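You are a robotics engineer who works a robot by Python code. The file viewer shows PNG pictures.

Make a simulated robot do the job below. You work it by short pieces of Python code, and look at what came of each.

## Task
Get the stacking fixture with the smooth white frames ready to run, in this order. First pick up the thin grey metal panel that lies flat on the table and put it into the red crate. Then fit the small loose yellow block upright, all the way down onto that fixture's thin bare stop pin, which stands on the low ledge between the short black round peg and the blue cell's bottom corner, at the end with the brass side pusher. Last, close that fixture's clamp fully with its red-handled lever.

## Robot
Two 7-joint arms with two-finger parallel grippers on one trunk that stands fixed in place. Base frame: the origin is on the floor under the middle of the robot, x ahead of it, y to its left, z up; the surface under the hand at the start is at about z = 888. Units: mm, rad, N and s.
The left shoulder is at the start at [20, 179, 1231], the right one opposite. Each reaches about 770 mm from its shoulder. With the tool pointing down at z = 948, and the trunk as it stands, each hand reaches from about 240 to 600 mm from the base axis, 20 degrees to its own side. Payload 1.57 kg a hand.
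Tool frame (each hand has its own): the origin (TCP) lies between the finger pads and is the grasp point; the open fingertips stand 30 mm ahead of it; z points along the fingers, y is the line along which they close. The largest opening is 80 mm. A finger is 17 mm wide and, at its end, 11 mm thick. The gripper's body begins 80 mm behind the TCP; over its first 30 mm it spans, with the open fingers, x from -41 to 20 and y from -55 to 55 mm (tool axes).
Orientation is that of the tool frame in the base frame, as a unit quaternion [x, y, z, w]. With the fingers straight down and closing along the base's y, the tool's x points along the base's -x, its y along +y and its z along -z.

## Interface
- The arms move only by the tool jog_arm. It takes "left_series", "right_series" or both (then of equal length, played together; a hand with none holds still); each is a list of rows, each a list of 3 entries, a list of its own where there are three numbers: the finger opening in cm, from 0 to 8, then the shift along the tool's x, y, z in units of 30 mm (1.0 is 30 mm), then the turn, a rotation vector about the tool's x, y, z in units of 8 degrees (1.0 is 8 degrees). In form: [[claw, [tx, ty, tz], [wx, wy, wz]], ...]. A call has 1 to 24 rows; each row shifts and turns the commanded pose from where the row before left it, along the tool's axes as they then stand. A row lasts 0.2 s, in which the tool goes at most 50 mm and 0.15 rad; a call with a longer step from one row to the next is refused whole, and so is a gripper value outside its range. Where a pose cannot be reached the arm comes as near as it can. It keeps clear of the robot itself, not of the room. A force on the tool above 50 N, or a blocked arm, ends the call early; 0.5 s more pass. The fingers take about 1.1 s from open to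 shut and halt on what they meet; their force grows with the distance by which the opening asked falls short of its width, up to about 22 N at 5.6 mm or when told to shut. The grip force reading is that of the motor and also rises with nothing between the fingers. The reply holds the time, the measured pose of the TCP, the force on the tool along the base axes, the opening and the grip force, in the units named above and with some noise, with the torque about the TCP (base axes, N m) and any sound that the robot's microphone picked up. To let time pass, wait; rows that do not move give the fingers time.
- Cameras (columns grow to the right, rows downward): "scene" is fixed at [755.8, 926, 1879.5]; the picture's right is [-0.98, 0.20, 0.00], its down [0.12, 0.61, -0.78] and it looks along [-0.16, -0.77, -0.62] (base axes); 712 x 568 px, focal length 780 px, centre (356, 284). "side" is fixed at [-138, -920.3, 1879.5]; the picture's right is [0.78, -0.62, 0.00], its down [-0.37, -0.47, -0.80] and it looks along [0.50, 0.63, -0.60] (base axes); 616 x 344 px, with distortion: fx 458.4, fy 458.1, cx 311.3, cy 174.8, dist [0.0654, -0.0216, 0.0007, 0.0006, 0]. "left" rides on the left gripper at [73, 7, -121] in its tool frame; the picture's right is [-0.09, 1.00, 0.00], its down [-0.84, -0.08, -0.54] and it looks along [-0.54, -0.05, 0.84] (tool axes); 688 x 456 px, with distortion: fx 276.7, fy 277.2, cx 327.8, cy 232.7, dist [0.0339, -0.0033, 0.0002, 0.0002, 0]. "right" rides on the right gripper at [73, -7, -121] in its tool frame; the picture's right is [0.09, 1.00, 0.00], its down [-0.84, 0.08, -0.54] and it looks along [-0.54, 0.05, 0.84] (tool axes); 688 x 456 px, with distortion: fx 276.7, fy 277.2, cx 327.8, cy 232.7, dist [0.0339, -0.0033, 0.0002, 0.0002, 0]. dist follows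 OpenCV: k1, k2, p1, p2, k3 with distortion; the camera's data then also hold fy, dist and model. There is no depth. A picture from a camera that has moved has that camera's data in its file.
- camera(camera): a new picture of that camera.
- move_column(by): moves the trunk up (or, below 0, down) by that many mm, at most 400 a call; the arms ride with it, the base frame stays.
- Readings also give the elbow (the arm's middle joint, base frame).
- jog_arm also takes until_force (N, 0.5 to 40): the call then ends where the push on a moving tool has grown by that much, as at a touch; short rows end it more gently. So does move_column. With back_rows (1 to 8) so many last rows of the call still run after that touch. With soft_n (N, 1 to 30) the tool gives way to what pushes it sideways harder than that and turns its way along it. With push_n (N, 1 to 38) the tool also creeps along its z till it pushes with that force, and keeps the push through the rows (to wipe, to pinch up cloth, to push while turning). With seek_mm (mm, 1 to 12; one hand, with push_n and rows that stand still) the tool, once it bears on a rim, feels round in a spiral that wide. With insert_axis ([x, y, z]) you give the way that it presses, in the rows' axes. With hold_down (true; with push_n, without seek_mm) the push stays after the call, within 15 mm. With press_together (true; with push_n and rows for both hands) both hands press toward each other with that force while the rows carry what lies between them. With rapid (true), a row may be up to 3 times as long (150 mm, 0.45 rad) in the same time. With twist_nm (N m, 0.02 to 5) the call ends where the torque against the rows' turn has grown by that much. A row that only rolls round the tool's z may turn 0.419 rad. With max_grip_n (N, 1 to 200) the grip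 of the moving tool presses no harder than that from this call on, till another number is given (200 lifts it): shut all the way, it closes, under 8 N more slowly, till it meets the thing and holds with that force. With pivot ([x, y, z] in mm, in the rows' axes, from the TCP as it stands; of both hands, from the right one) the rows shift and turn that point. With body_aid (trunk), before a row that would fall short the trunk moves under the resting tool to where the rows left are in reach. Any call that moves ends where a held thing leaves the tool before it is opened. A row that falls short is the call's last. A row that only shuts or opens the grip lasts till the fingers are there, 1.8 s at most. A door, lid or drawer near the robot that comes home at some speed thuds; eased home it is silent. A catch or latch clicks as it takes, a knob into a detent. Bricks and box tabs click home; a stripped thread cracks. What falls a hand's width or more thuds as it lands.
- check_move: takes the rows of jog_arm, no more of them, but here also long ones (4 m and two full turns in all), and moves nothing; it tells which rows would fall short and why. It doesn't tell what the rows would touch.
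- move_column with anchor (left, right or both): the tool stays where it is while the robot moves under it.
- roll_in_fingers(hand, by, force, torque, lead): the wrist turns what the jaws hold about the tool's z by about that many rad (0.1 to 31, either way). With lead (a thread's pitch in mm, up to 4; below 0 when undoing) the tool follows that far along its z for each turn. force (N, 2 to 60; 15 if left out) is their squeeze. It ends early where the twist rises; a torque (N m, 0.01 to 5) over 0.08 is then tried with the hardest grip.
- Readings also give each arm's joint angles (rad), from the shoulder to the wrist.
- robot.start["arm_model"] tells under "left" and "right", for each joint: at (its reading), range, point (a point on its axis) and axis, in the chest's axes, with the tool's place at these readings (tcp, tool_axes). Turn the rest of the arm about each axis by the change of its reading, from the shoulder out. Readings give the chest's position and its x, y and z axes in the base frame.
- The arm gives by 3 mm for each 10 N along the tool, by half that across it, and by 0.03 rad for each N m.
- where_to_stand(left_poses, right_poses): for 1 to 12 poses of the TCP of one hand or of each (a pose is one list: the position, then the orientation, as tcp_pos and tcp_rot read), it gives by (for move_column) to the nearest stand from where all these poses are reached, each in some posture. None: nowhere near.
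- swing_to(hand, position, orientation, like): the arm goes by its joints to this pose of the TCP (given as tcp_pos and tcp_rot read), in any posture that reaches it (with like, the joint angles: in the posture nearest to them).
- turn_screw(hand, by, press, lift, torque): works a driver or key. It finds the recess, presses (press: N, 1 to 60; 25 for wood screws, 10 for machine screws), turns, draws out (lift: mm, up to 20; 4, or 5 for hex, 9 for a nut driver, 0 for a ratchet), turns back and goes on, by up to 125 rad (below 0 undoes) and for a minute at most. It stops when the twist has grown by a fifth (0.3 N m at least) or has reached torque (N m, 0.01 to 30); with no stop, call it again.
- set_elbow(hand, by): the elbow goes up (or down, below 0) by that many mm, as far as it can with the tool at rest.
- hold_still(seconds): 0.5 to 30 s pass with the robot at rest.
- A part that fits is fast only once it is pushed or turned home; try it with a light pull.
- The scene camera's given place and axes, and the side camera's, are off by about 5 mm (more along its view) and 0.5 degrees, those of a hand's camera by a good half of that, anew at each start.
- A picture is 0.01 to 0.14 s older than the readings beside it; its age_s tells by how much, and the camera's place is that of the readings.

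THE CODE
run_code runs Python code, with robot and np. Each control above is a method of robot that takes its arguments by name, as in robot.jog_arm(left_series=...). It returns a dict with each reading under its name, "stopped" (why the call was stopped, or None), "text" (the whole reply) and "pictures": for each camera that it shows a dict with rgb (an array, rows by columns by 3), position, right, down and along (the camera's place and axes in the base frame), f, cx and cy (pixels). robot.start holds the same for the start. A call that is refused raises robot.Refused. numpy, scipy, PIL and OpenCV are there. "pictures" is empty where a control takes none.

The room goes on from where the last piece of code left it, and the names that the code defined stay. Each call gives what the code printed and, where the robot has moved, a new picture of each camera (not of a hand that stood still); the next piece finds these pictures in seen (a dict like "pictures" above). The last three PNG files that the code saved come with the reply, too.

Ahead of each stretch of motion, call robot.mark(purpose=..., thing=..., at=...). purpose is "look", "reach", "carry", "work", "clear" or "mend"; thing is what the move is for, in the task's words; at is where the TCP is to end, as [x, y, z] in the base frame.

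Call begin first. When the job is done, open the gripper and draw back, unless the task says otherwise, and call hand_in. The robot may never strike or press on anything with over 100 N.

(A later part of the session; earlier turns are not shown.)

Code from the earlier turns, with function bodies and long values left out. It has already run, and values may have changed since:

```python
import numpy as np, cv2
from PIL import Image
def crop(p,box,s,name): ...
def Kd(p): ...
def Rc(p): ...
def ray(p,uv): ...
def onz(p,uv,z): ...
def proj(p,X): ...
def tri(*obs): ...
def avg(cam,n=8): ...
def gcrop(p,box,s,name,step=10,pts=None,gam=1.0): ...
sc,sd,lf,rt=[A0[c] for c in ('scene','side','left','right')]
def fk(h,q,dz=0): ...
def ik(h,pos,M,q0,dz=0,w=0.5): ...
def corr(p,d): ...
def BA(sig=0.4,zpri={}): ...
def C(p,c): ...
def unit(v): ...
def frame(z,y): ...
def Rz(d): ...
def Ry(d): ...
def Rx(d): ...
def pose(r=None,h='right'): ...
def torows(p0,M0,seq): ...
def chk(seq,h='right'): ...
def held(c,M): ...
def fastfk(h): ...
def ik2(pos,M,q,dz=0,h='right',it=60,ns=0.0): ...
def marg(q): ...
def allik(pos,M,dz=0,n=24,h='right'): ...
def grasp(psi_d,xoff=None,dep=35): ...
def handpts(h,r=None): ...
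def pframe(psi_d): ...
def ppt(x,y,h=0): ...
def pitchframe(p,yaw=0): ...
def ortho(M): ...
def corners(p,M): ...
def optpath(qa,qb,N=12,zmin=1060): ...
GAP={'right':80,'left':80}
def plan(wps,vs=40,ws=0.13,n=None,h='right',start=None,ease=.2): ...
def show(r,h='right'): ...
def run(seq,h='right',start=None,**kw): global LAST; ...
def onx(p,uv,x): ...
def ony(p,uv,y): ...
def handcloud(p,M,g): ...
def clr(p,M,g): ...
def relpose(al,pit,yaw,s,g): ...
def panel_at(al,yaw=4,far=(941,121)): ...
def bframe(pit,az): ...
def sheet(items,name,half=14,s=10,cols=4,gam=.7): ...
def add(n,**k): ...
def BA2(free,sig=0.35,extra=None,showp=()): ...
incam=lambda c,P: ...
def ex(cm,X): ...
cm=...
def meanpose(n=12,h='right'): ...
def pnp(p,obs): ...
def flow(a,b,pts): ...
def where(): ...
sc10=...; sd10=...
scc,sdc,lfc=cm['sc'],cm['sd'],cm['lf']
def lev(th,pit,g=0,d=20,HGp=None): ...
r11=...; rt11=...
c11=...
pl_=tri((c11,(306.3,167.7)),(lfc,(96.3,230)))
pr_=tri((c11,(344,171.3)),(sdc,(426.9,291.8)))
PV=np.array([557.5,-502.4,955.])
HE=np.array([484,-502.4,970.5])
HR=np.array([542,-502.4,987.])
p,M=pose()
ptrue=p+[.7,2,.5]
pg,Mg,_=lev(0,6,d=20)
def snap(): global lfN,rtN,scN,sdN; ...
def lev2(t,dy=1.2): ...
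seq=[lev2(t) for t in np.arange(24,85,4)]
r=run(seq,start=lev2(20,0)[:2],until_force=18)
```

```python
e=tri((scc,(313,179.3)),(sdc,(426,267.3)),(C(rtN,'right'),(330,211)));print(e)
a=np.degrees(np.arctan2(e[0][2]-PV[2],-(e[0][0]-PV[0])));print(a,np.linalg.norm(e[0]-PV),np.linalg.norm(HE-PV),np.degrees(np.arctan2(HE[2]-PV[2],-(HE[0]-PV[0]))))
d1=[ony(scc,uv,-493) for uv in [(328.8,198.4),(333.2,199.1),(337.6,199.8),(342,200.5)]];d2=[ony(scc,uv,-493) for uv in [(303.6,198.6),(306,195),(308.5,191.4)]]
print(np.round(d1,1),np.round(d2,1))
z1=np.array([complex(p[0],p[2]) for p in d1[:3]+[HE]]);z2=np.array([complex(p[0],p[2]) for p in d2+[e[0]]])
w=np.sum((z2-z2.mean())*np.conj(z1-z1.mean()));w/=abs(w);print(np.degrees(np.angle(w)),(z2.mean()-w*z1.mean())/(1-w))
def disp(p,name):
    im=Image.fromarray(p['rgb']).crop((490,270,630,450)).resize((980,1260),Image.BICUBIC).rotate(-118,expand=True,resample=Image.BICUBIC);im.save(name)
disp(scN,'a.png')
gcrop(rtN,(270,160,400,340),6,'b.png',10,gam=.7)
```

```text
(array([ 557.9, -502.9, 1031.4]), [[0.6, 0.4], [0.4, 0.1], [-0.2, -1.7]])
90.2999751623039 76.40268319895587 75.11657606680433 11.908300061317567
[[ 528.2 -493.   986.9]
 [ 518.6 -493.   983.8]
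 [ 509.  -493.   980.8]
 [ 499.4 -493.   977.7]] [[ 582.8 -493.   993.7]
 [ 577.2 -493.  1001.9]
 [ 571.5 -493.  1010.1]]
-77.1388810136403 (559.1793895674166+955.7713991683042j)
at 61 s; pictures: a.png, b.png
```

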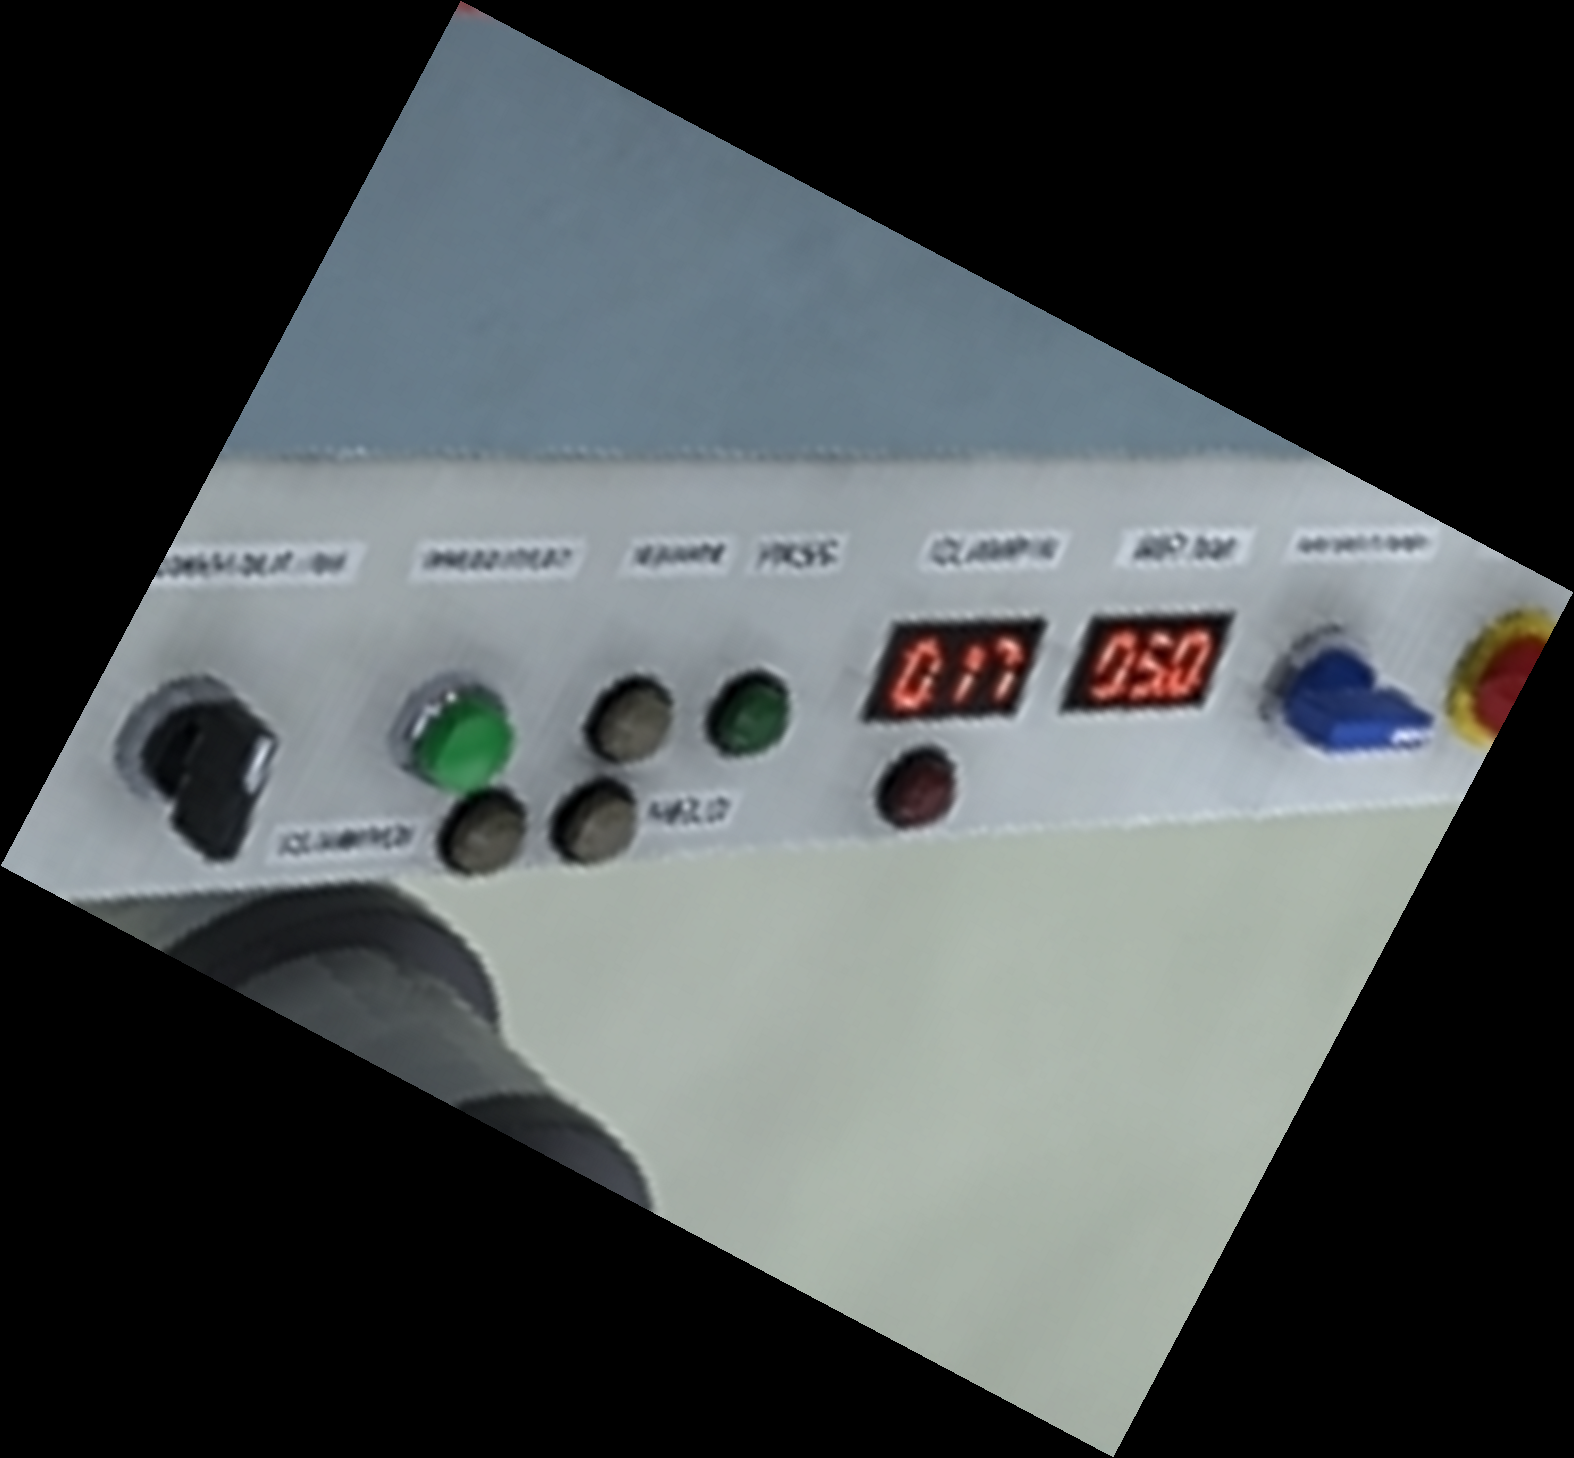

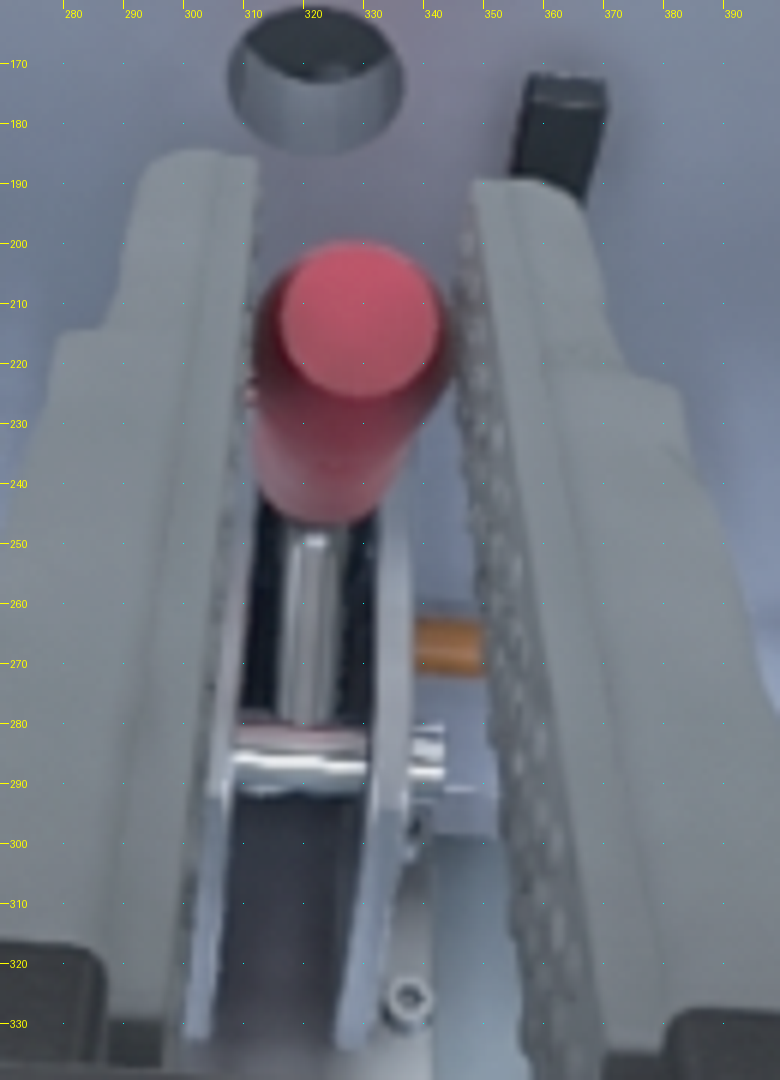

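```python
PV=np.array([559.2,-502.4,955.8])
p,M=pose();G0=np.array([565,-502.4,1022.])
def arc(t,rel=0): 
    g=PV+Ry(t)@(G0-PV); return p+(g-G0)+unit(g-PV)*rel+[0,.3*rel,0],M,0
seq=[arc(t,min(3.5,t*.6)) for t in np.arange(2,27,2)]
robot.mark(purpose='work',thing='red-handled lever',at=seq[-1][0].tolist())
r=run(seq,until_force=16);print(r['text'][-400:])
snap();disp(scN,'c.png')
```

```text
t 62.5 stop stopped in row 5 (right hand): the force on the tool changed by as much as was asked; the commanded pose now lies on the row's line, as far along as the tool got pos [ 549.6 -502.  1029.6] z [ 0.97   0.002 -0.244] y [ 0.001 -1.    -0.004] F [-7.4, 0.2, 2.8] T [-0.04, 0.04, -0.03] gap 19.3 21.7 q [1.381, 1.339, -1.88, 1.279, -1.789, -0.25, 0.3] elb [112.6, -457.4, 1201.7] chest [-0.6, 0.5, 1228.4]
err [-27.5  -0.4   6.7] [-0.02  0.8  -0.16]
57.4, 1201.7]
right joints allow a turn about the tool's z of: [2.793, -4.014]
trunk travel left (down, up): [-282.0, 288.0]
chest position: [-0.6, 0.5, 1228.4]
chest axes: [[1.0, 0.0, 0.0008], [0.0, 1.0, -0.0002], [-0.0008, 0.0002, 1.0]]
stopped in row 5 (right hand): the force on the tool changed by as much as was asked; the commanded pose now lies on the row's line, as far along as the tool got
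at 62 s; pictures: scene, side, a.png, b.png, c.png
```

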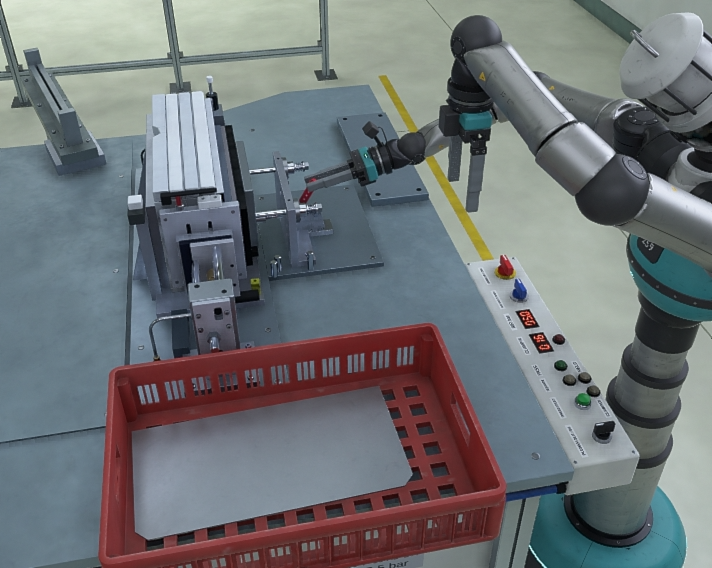

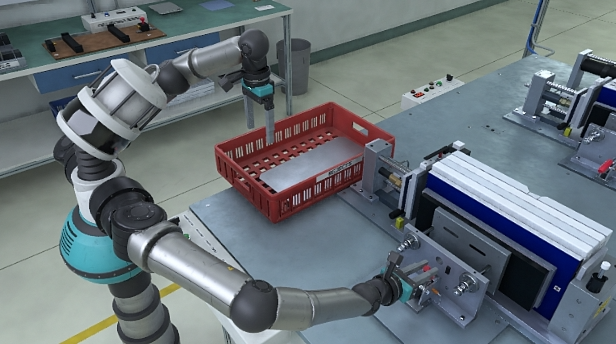

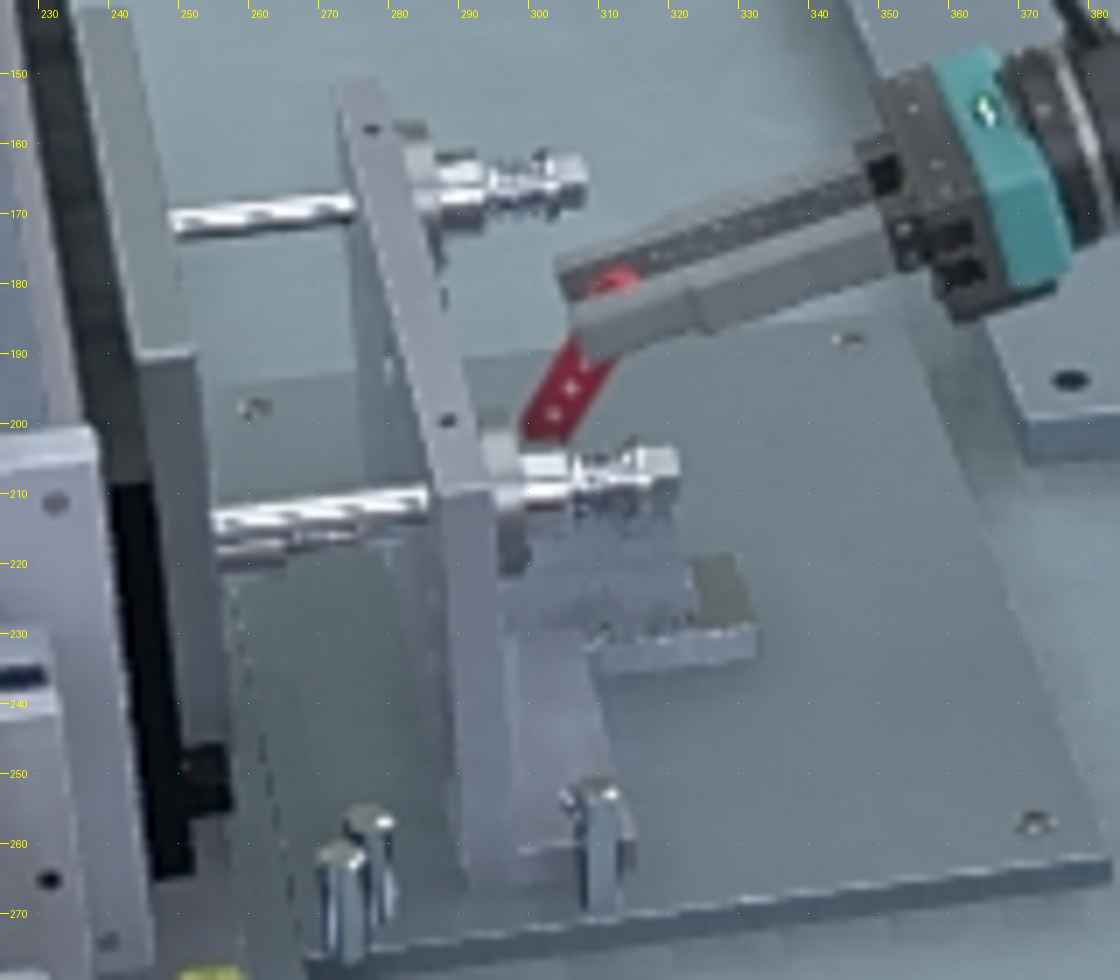

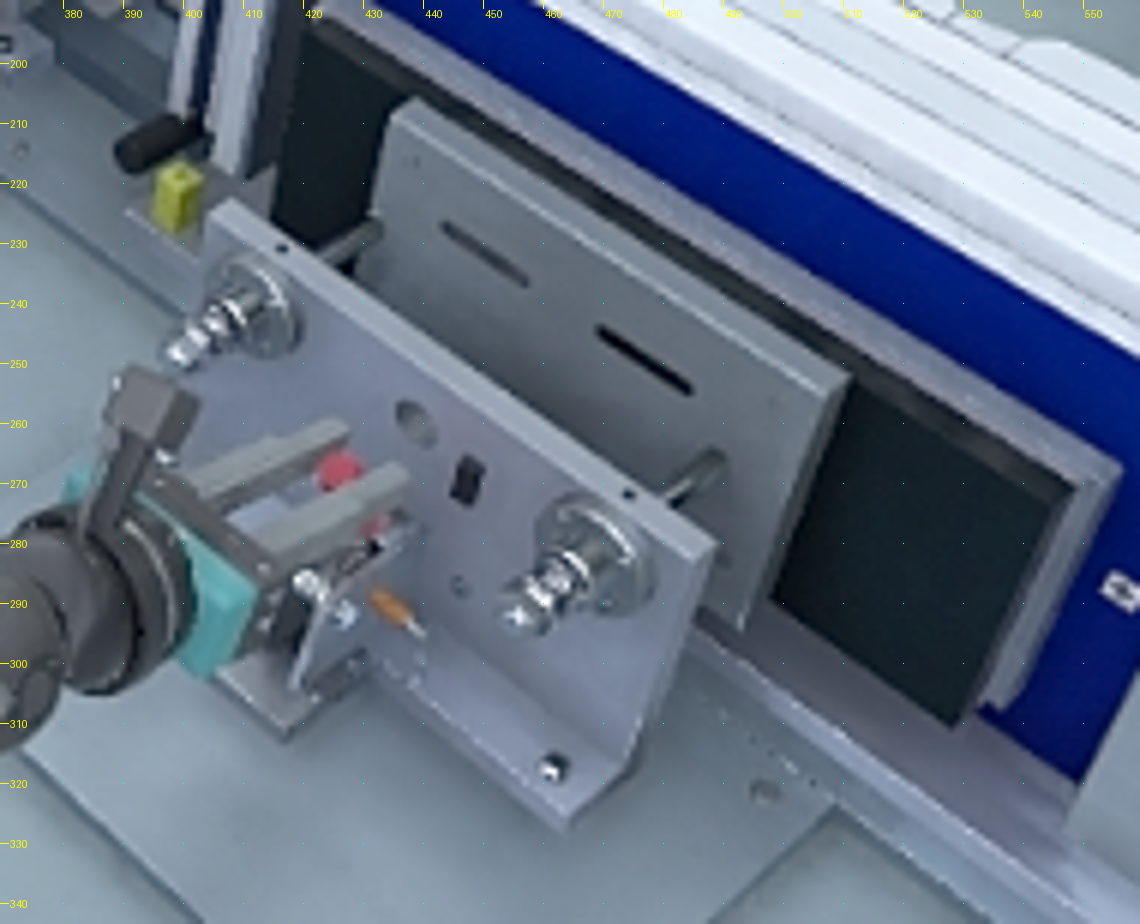

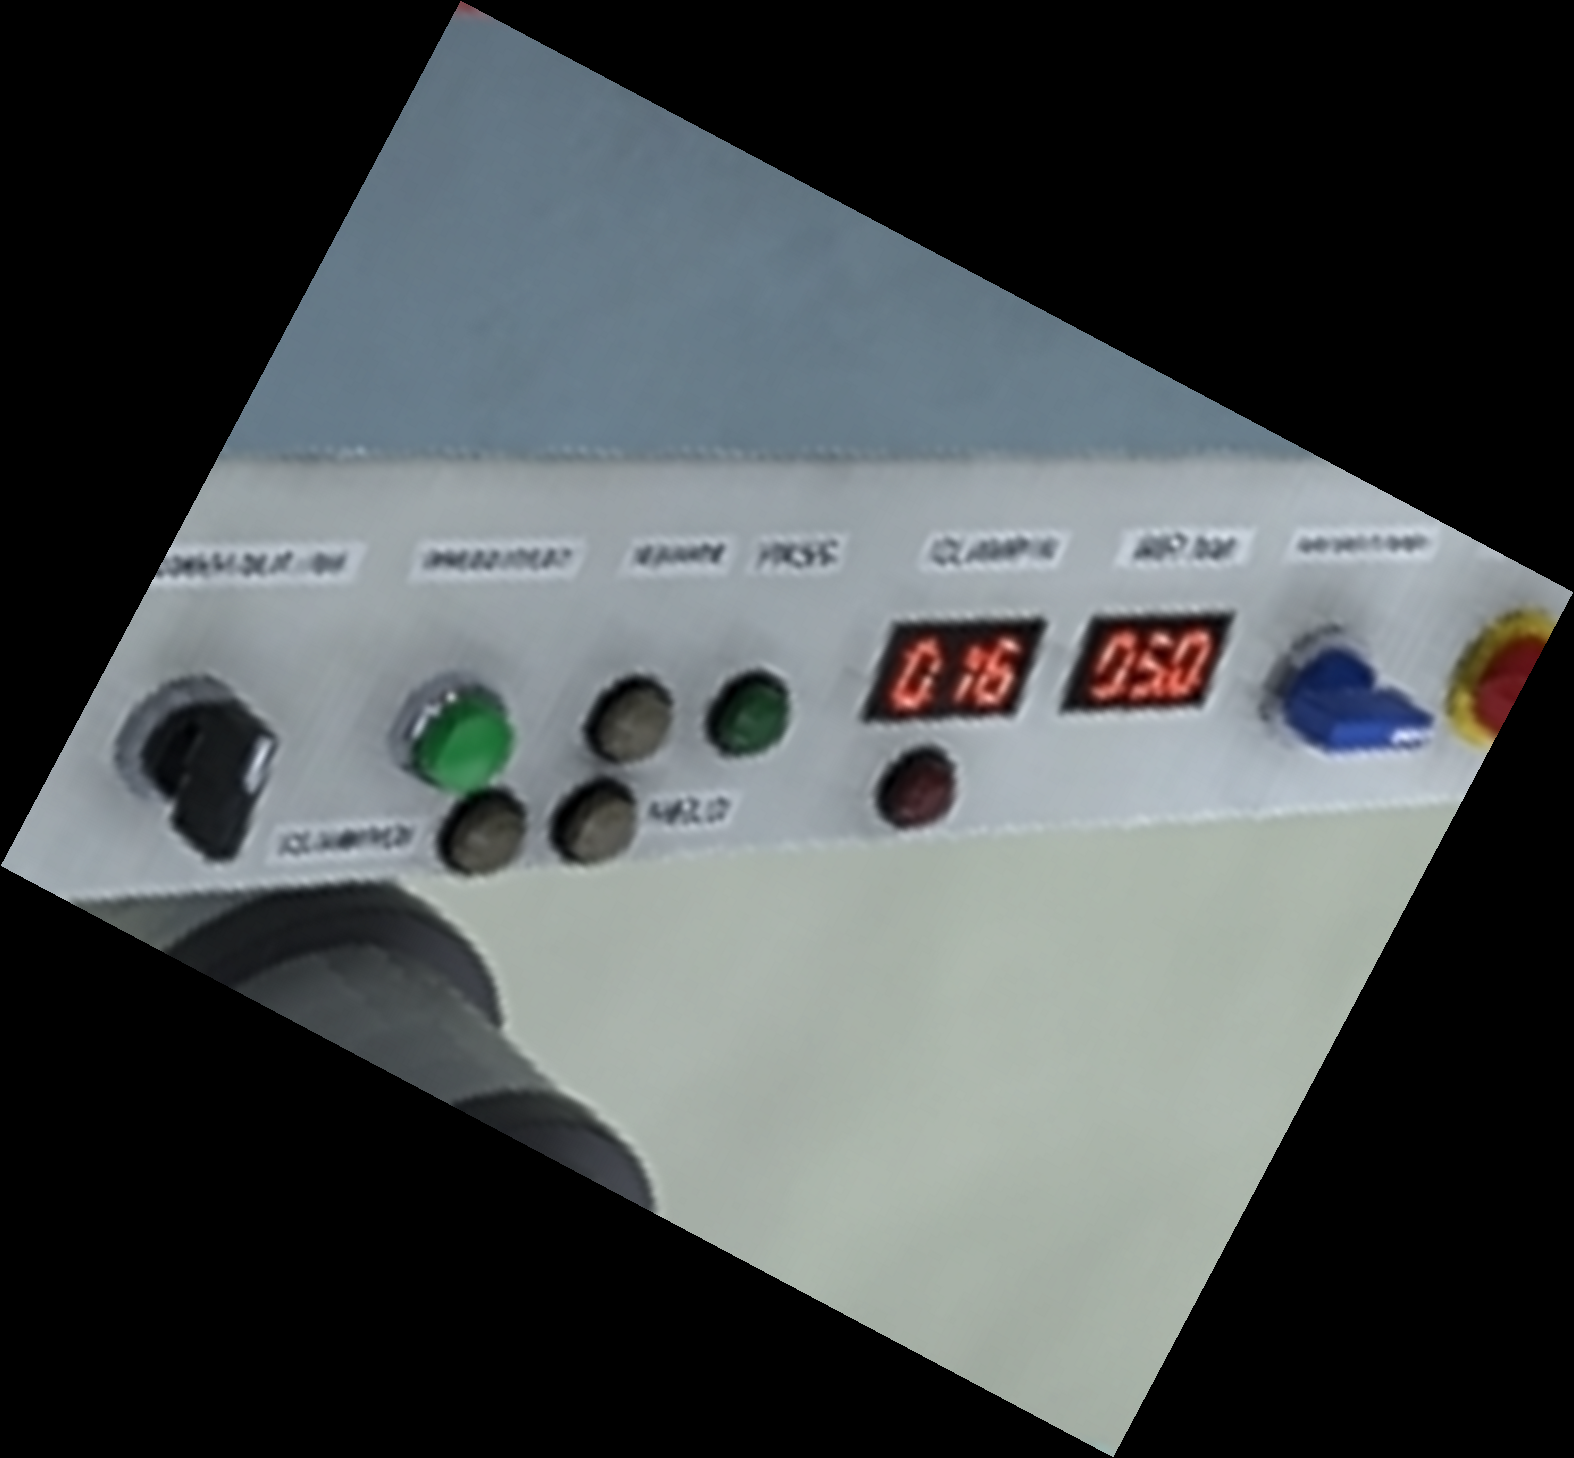

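```python
scN=avg('scene',12);rtN=avg('right',10);sdN=avg('side',10)
for nme,(u,v) in dict(clamped=(593,390),held=(584,378),square=(569,380),panel=(570,440)).items():
    print(nme,[p['rgb'][v-1:v+2,u-1:u+2].mean((0,1)).round() for p in (sc,sc10,scN)])
print('pad front at start',onz(cm['r3'],(492,50),948),ony(cm['r3'],(492,50),-336.5))
def pair(a,b,box,s,name,gam=.7):
    gcrop(a,box,s,'/tmp/1.jpg',10,gam=gam);gcrop(b,box,s,'/tmp/2.jpg',10,gam=gam);A=Image.open('/tmp/1.jpg');B_=Image.open('/tmp/2.jpg')
    im=Image.new('RGB',(A.width*2,A.height));im.paste(A,(0,0));im.paste(B_,(A.width,0));im.save(name)
pair(sc10,scN,(125,70,285,300),4.5,'a.png')
gcrop(rtN,(0,0,688,340),2.2,'b.png',20,gam=.6)
pair(sd10,sdN,(490,230,616,344),6,'c.png')
```

```text
clamped [array([72., 72., 66.]), array([77., 78., 71.]), array([77., 77., 71.])]
held [array([49., 49., 46.]), array([70., 70., 64.]), array([72., 72., 65.])]
square [array([59., 60., 57.]), array([76., 75., 69.]), array([77., 77., 70.])]
panel [array([151., 160., 164.]), array([150., 159., 162.]), array([151., 160., 164.])]
pad front at start [ 723.844 -332.111  948.   ] [ 729.799 -336.5    944.106]
at 62 s; pictures: a.png, b.png, c.png
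```

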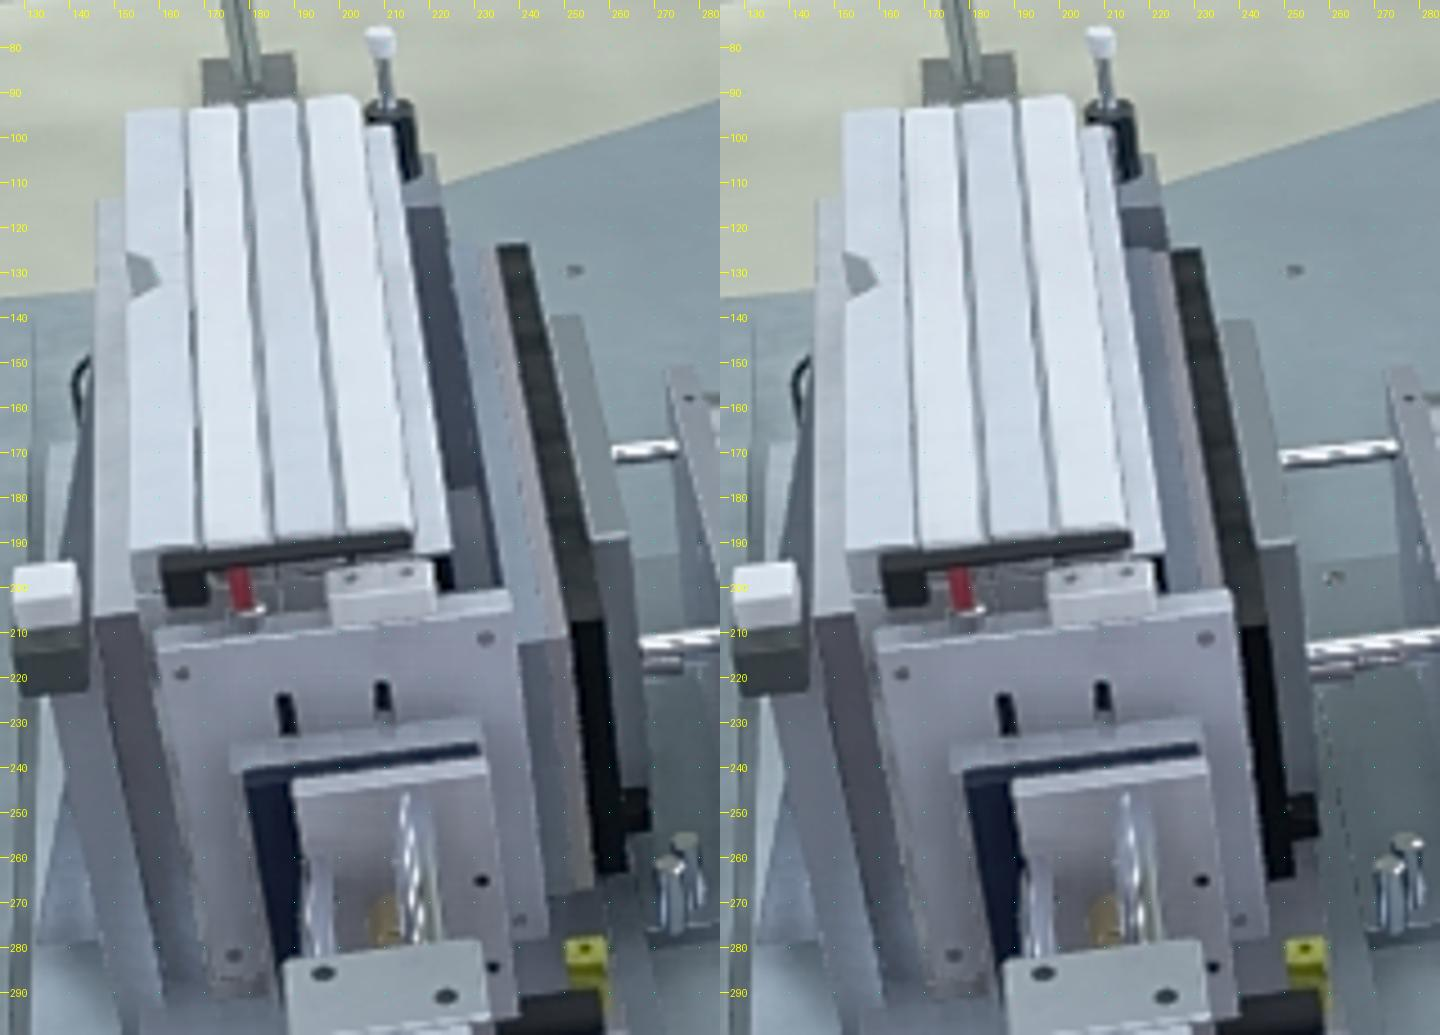

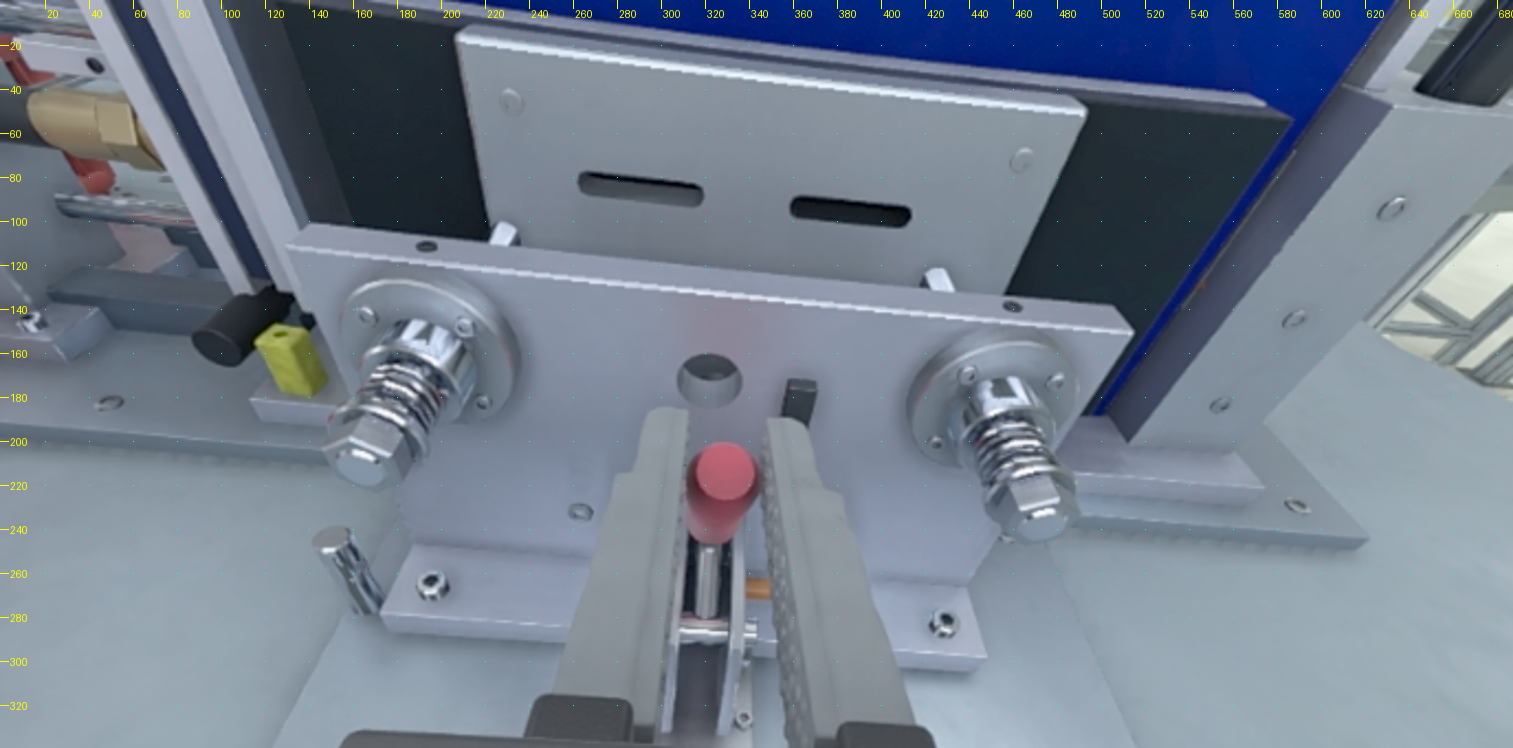

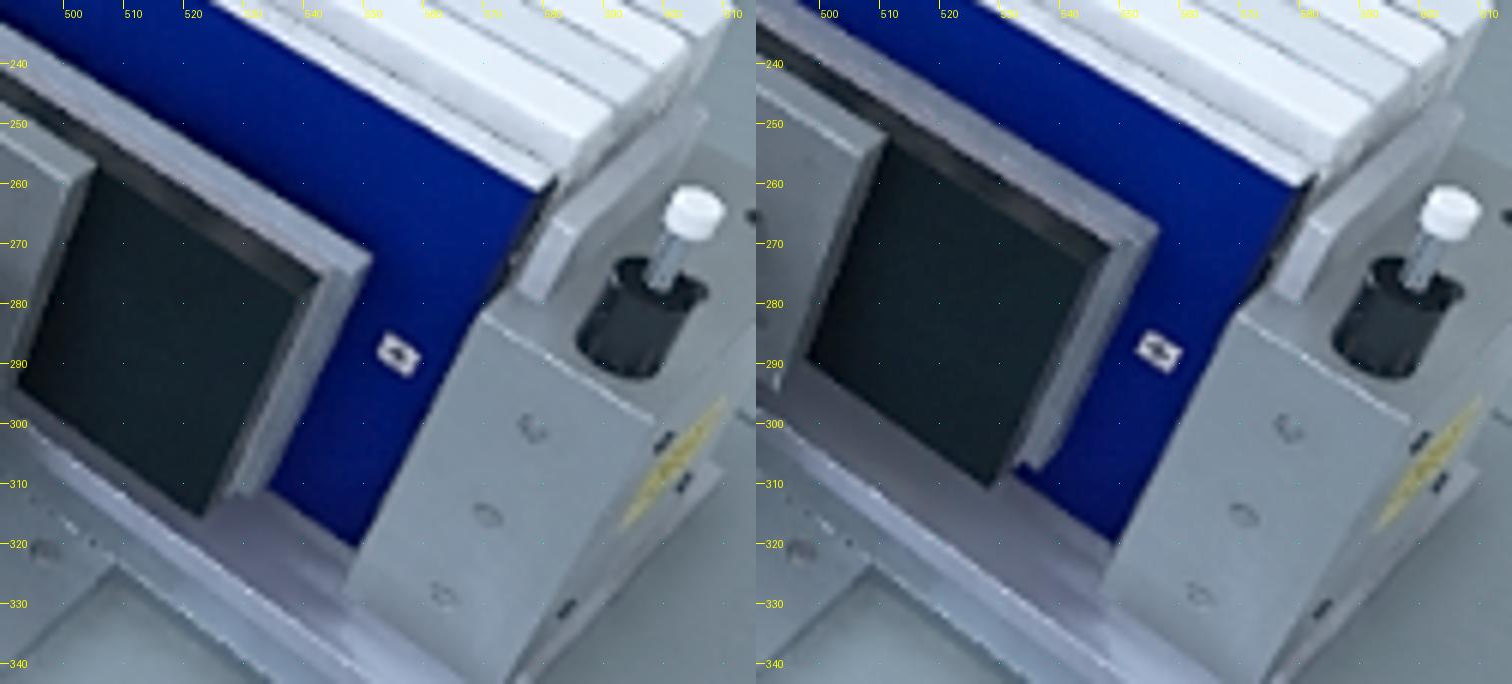

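```python
scA=scN
p,M=pose()
seq=[arc(t,min(1,t*.3)) for t in (2,4,5.5,7,7,7,7)]
robot.mark(purpose='work',thing='red-handled lever',at=seq[-1][0].tolist())
r=run(seq);print(r['text'][-700:])
snap();disp(scN,'c.png')
print(flow(scA,scN,[(304,197),(318,206),(250,190),(220,180)])-np.array([(304,197),(318,206),(250,190),(220,180)]))
```

```text
t 63.9 stop None pos [ 549.7 -502.  1029.7] z [ 0.968  0.005 -0.25 ] y [ 0.004 -1.    -0.005] F [-25.9, 5.7, 4.7] T [0.03, 0.11, 0.09] gap 19.3 22.0 q [1.388, 1.328, -1.888, 1.264, -1.817, -0.246, 0.335] elb [112.6, -453.3, 1202.5] chest [-3.4, 1.7, 1228.4]
err [-8.1 -0.3  0.3] [0.02 0.34 0.16]
er_force: 0.1
left_joint angles: [2.03, 0.042, -1.314, 1.075, 1.878, -2.012, 1.164]
left_elbow: [280.4, 163.9, 1366.1]
right_tcp_pos: [549.7, -502.0, 1029.7]
right_tcp_rot: [0.79, 0.0, 0.612, -0.003]
right_contact_force: [-25.9, 5.7, 4.7]
right_mean force: [-25.26, 5.61, 4.35]
right_wrist_torque: [0.03, 0.11, 0.09]
right_finger_gap: 19.3
right_gripper_force: 22.0
right_joint angles: [1.388, 1.328, -1.888, 1.264, -1.817, -0.246, 0.335]
right_elbow: [112.6, -453.3, 1202.5]
right joints allow a turn about the tool's z of: [2.618, -4.014]
trunk travel left (down, up): [-282.0, 288.0]
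chest position: [-3.4, 1.7, 1228.4]
chest axes: [[1.0, 0.0, 0.0031], [0.0, 1.0, -0.0009], [-0.0031, 0.0009, 1.0]]
[[ 0.001 -0.   ]
 [-0.004 -0.001]
 [ 0.002  0.003]
 [ 0.    -0.   ]]
at 64 s; pictures: scene, side, a.png, b.png, c.png
```

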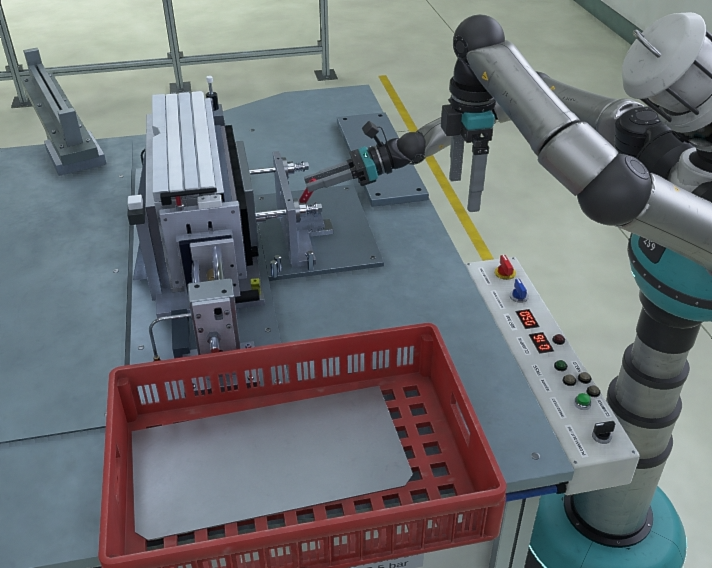

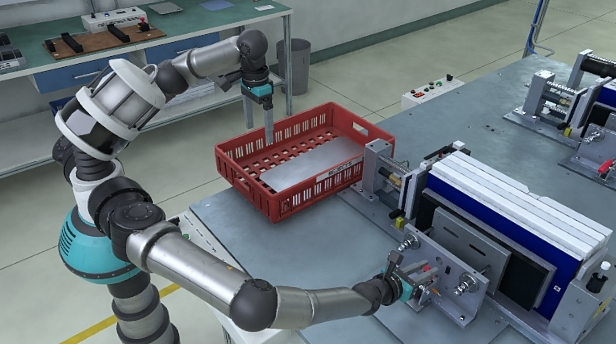

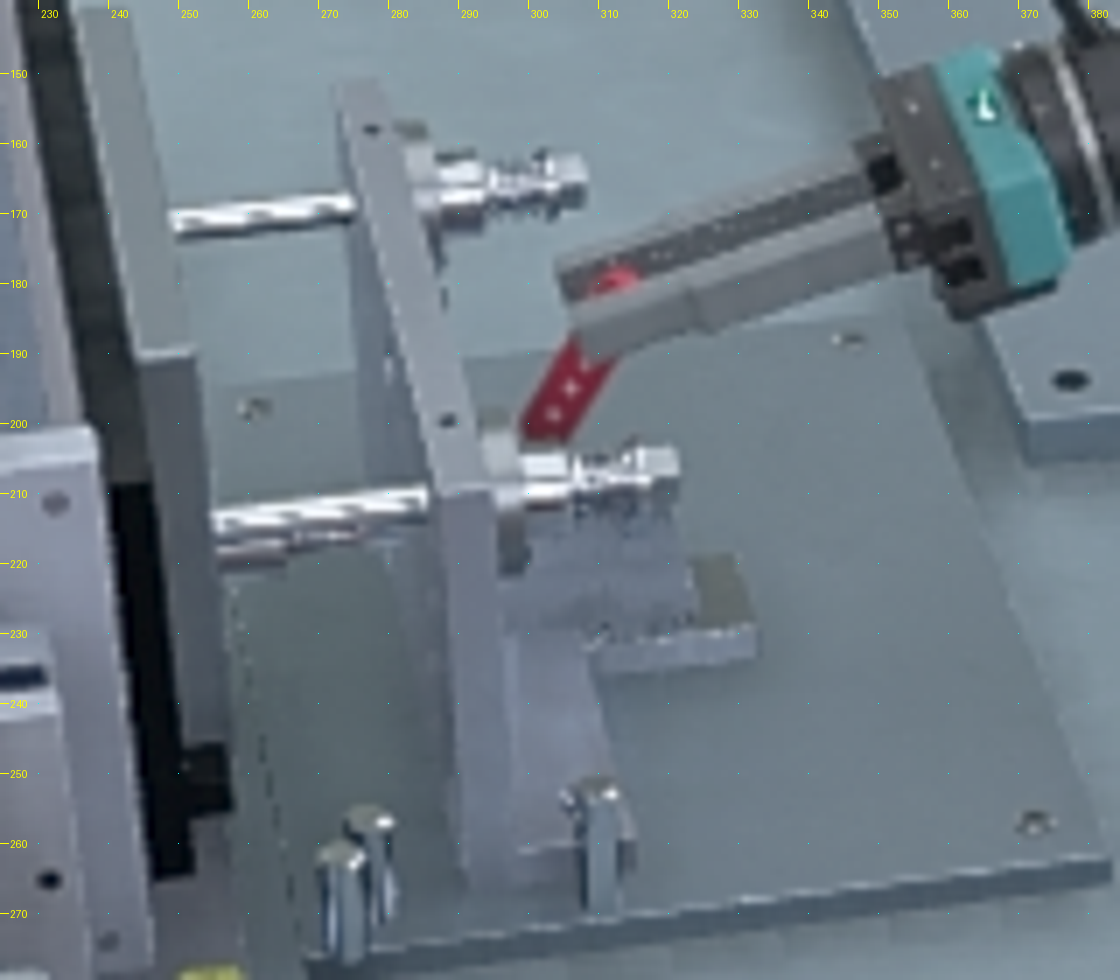

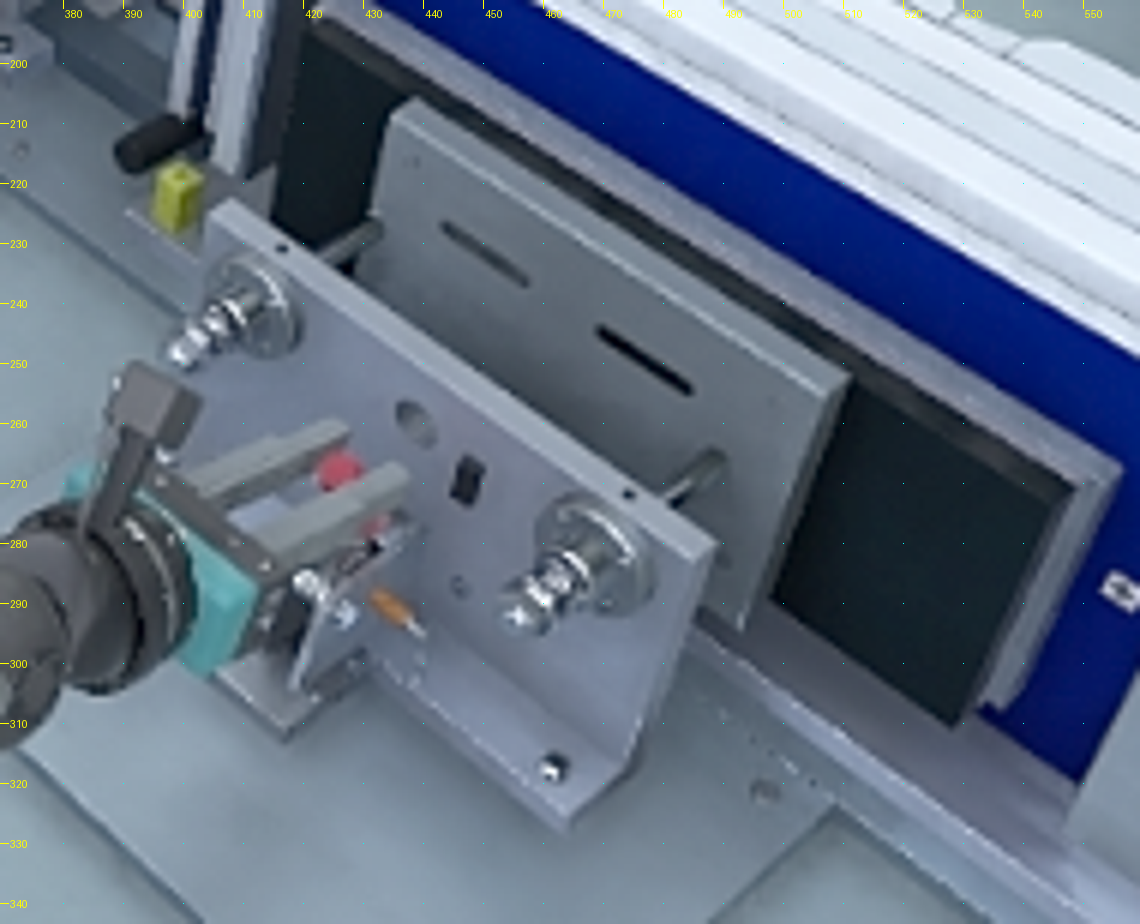

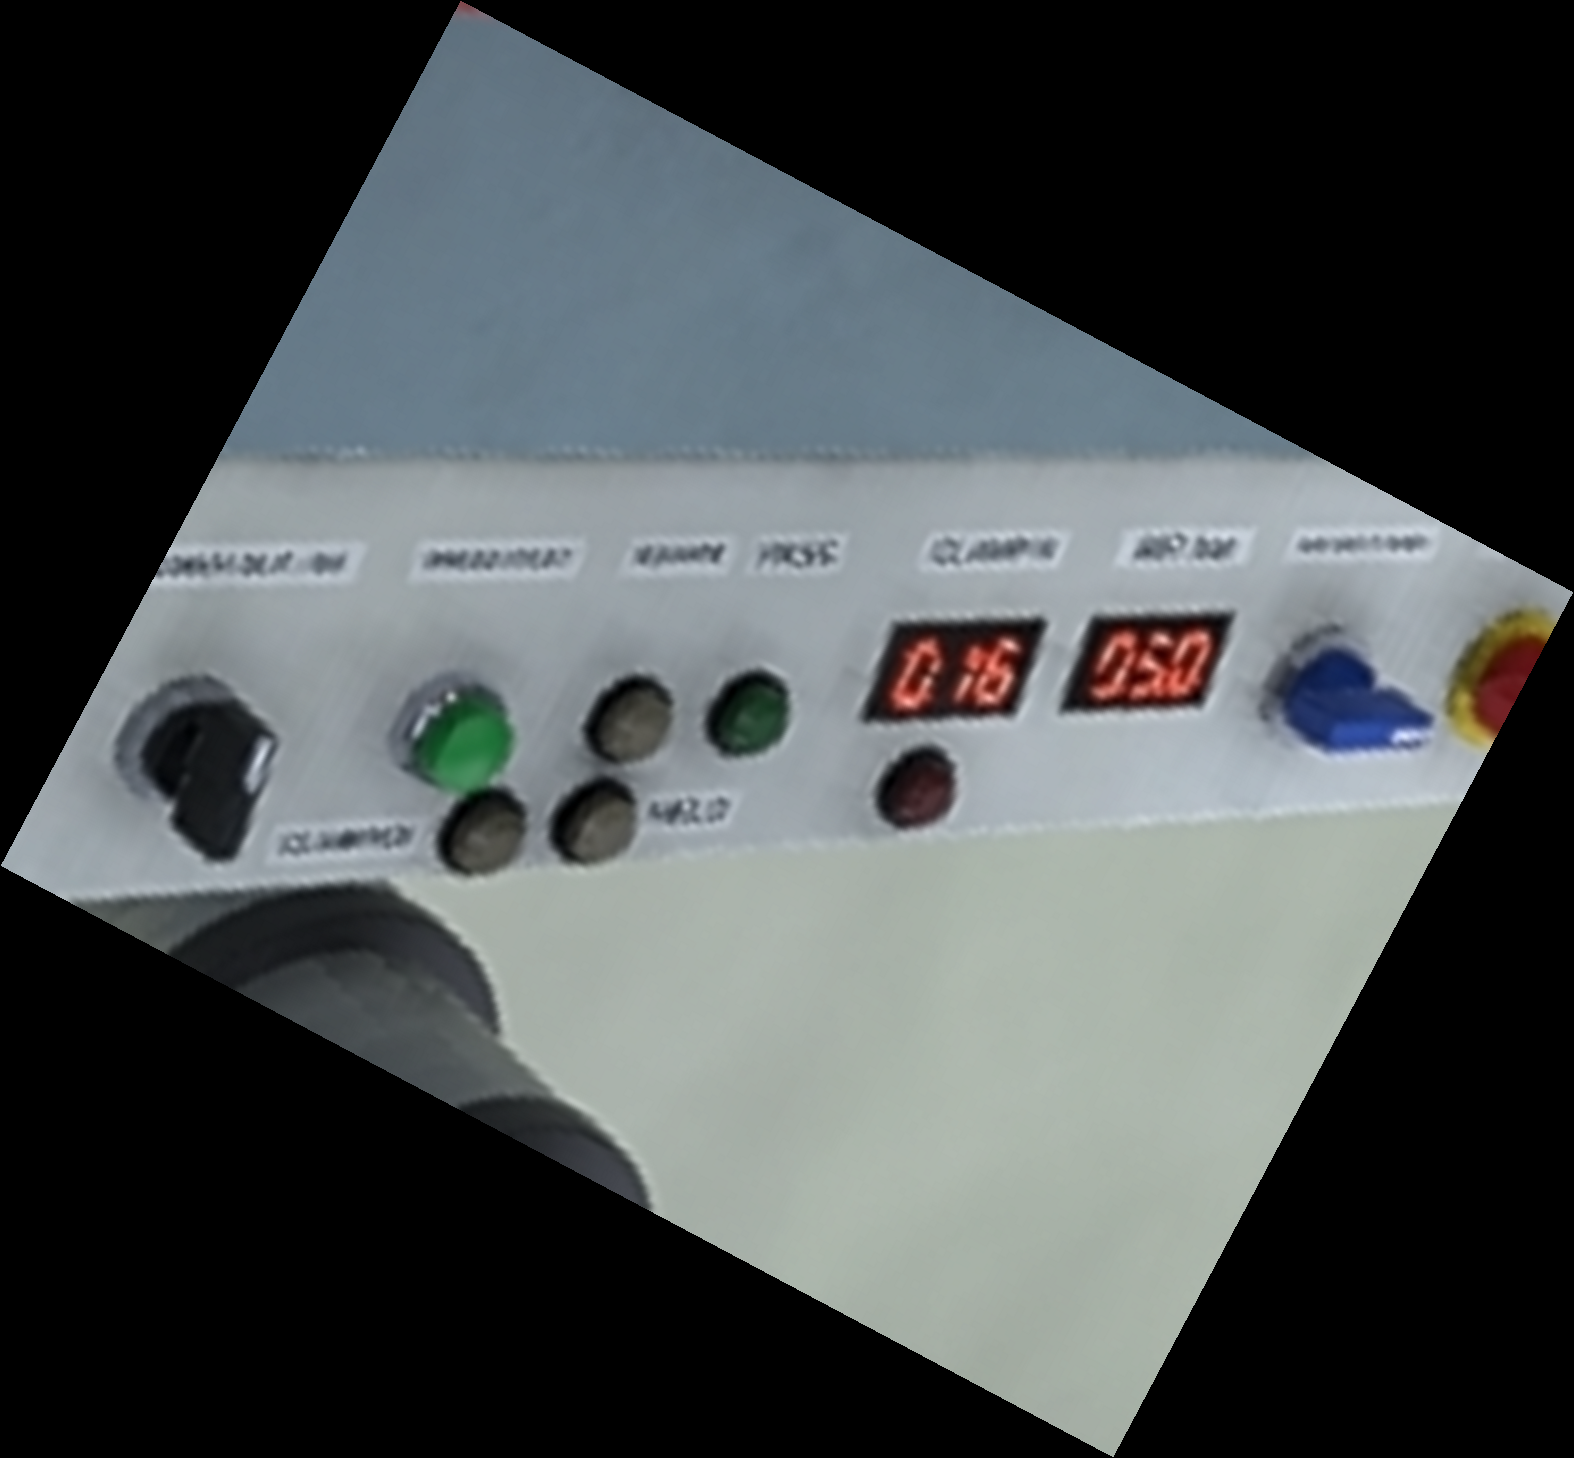

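```python
p,M=pose()
robot.mark(purpose='clear',thing='red-handled lever',at=[440,-480,1075])
r=run([(p+[-x,0,.1*x],M,0) for x in (3,6,8.5)]+[(p+[-8.5,0,.85],M,44)])
print(r['text'][-300:])
snap();disp(scN,'c.png')
pts=[(304,197),(318,206),(250,190),(220,180)]
print(flow(scA,scN,pts)-np.array(pts))
```

```text
t 65.3 stop None pos [ 553.1 -500.8 1028.9] z [ 0.969  0.004 -0.248] y [ 0.002 -1.    -0.006] F [0.1, -0.6, 0.0] T [0.01, 0.0, 0.03] gap 44.2 0.1 q [1.375, 1.33, -1.871, 1.274, -1.784, -0.241, 0.295] elb [109.9, -455.3, 1204.0] chest [-0.6, 0.2, 1228.3]
err [11.9  1.2 -1.6] [ 0.07 -0.09 -0.09]
, 1.33, -1.871, 1.274, -1.784, -0.241, 0.295]
right_elbow: [109.9, -455.3, 1204.0]
right joints allow a turn about the tool's z of: [2.793, -4.014]
trunk travel left (down, up): [-282.0, 288.0]
chest position: [-0.6, 0.2, 1228.3]
chest axes: [[1.0, 0.0, -0.0002], [0.0, 1.0, 0.0], [0.0002, 0.0, 1.0]]
[[-0.058  0.035]
 [ 0.003 -0.003]
 [ 0.001  0.005]
 [-0.003 -0.003]]
at 65 s; pictures: scene, right, left, side, a.png, b.png, c.png
```

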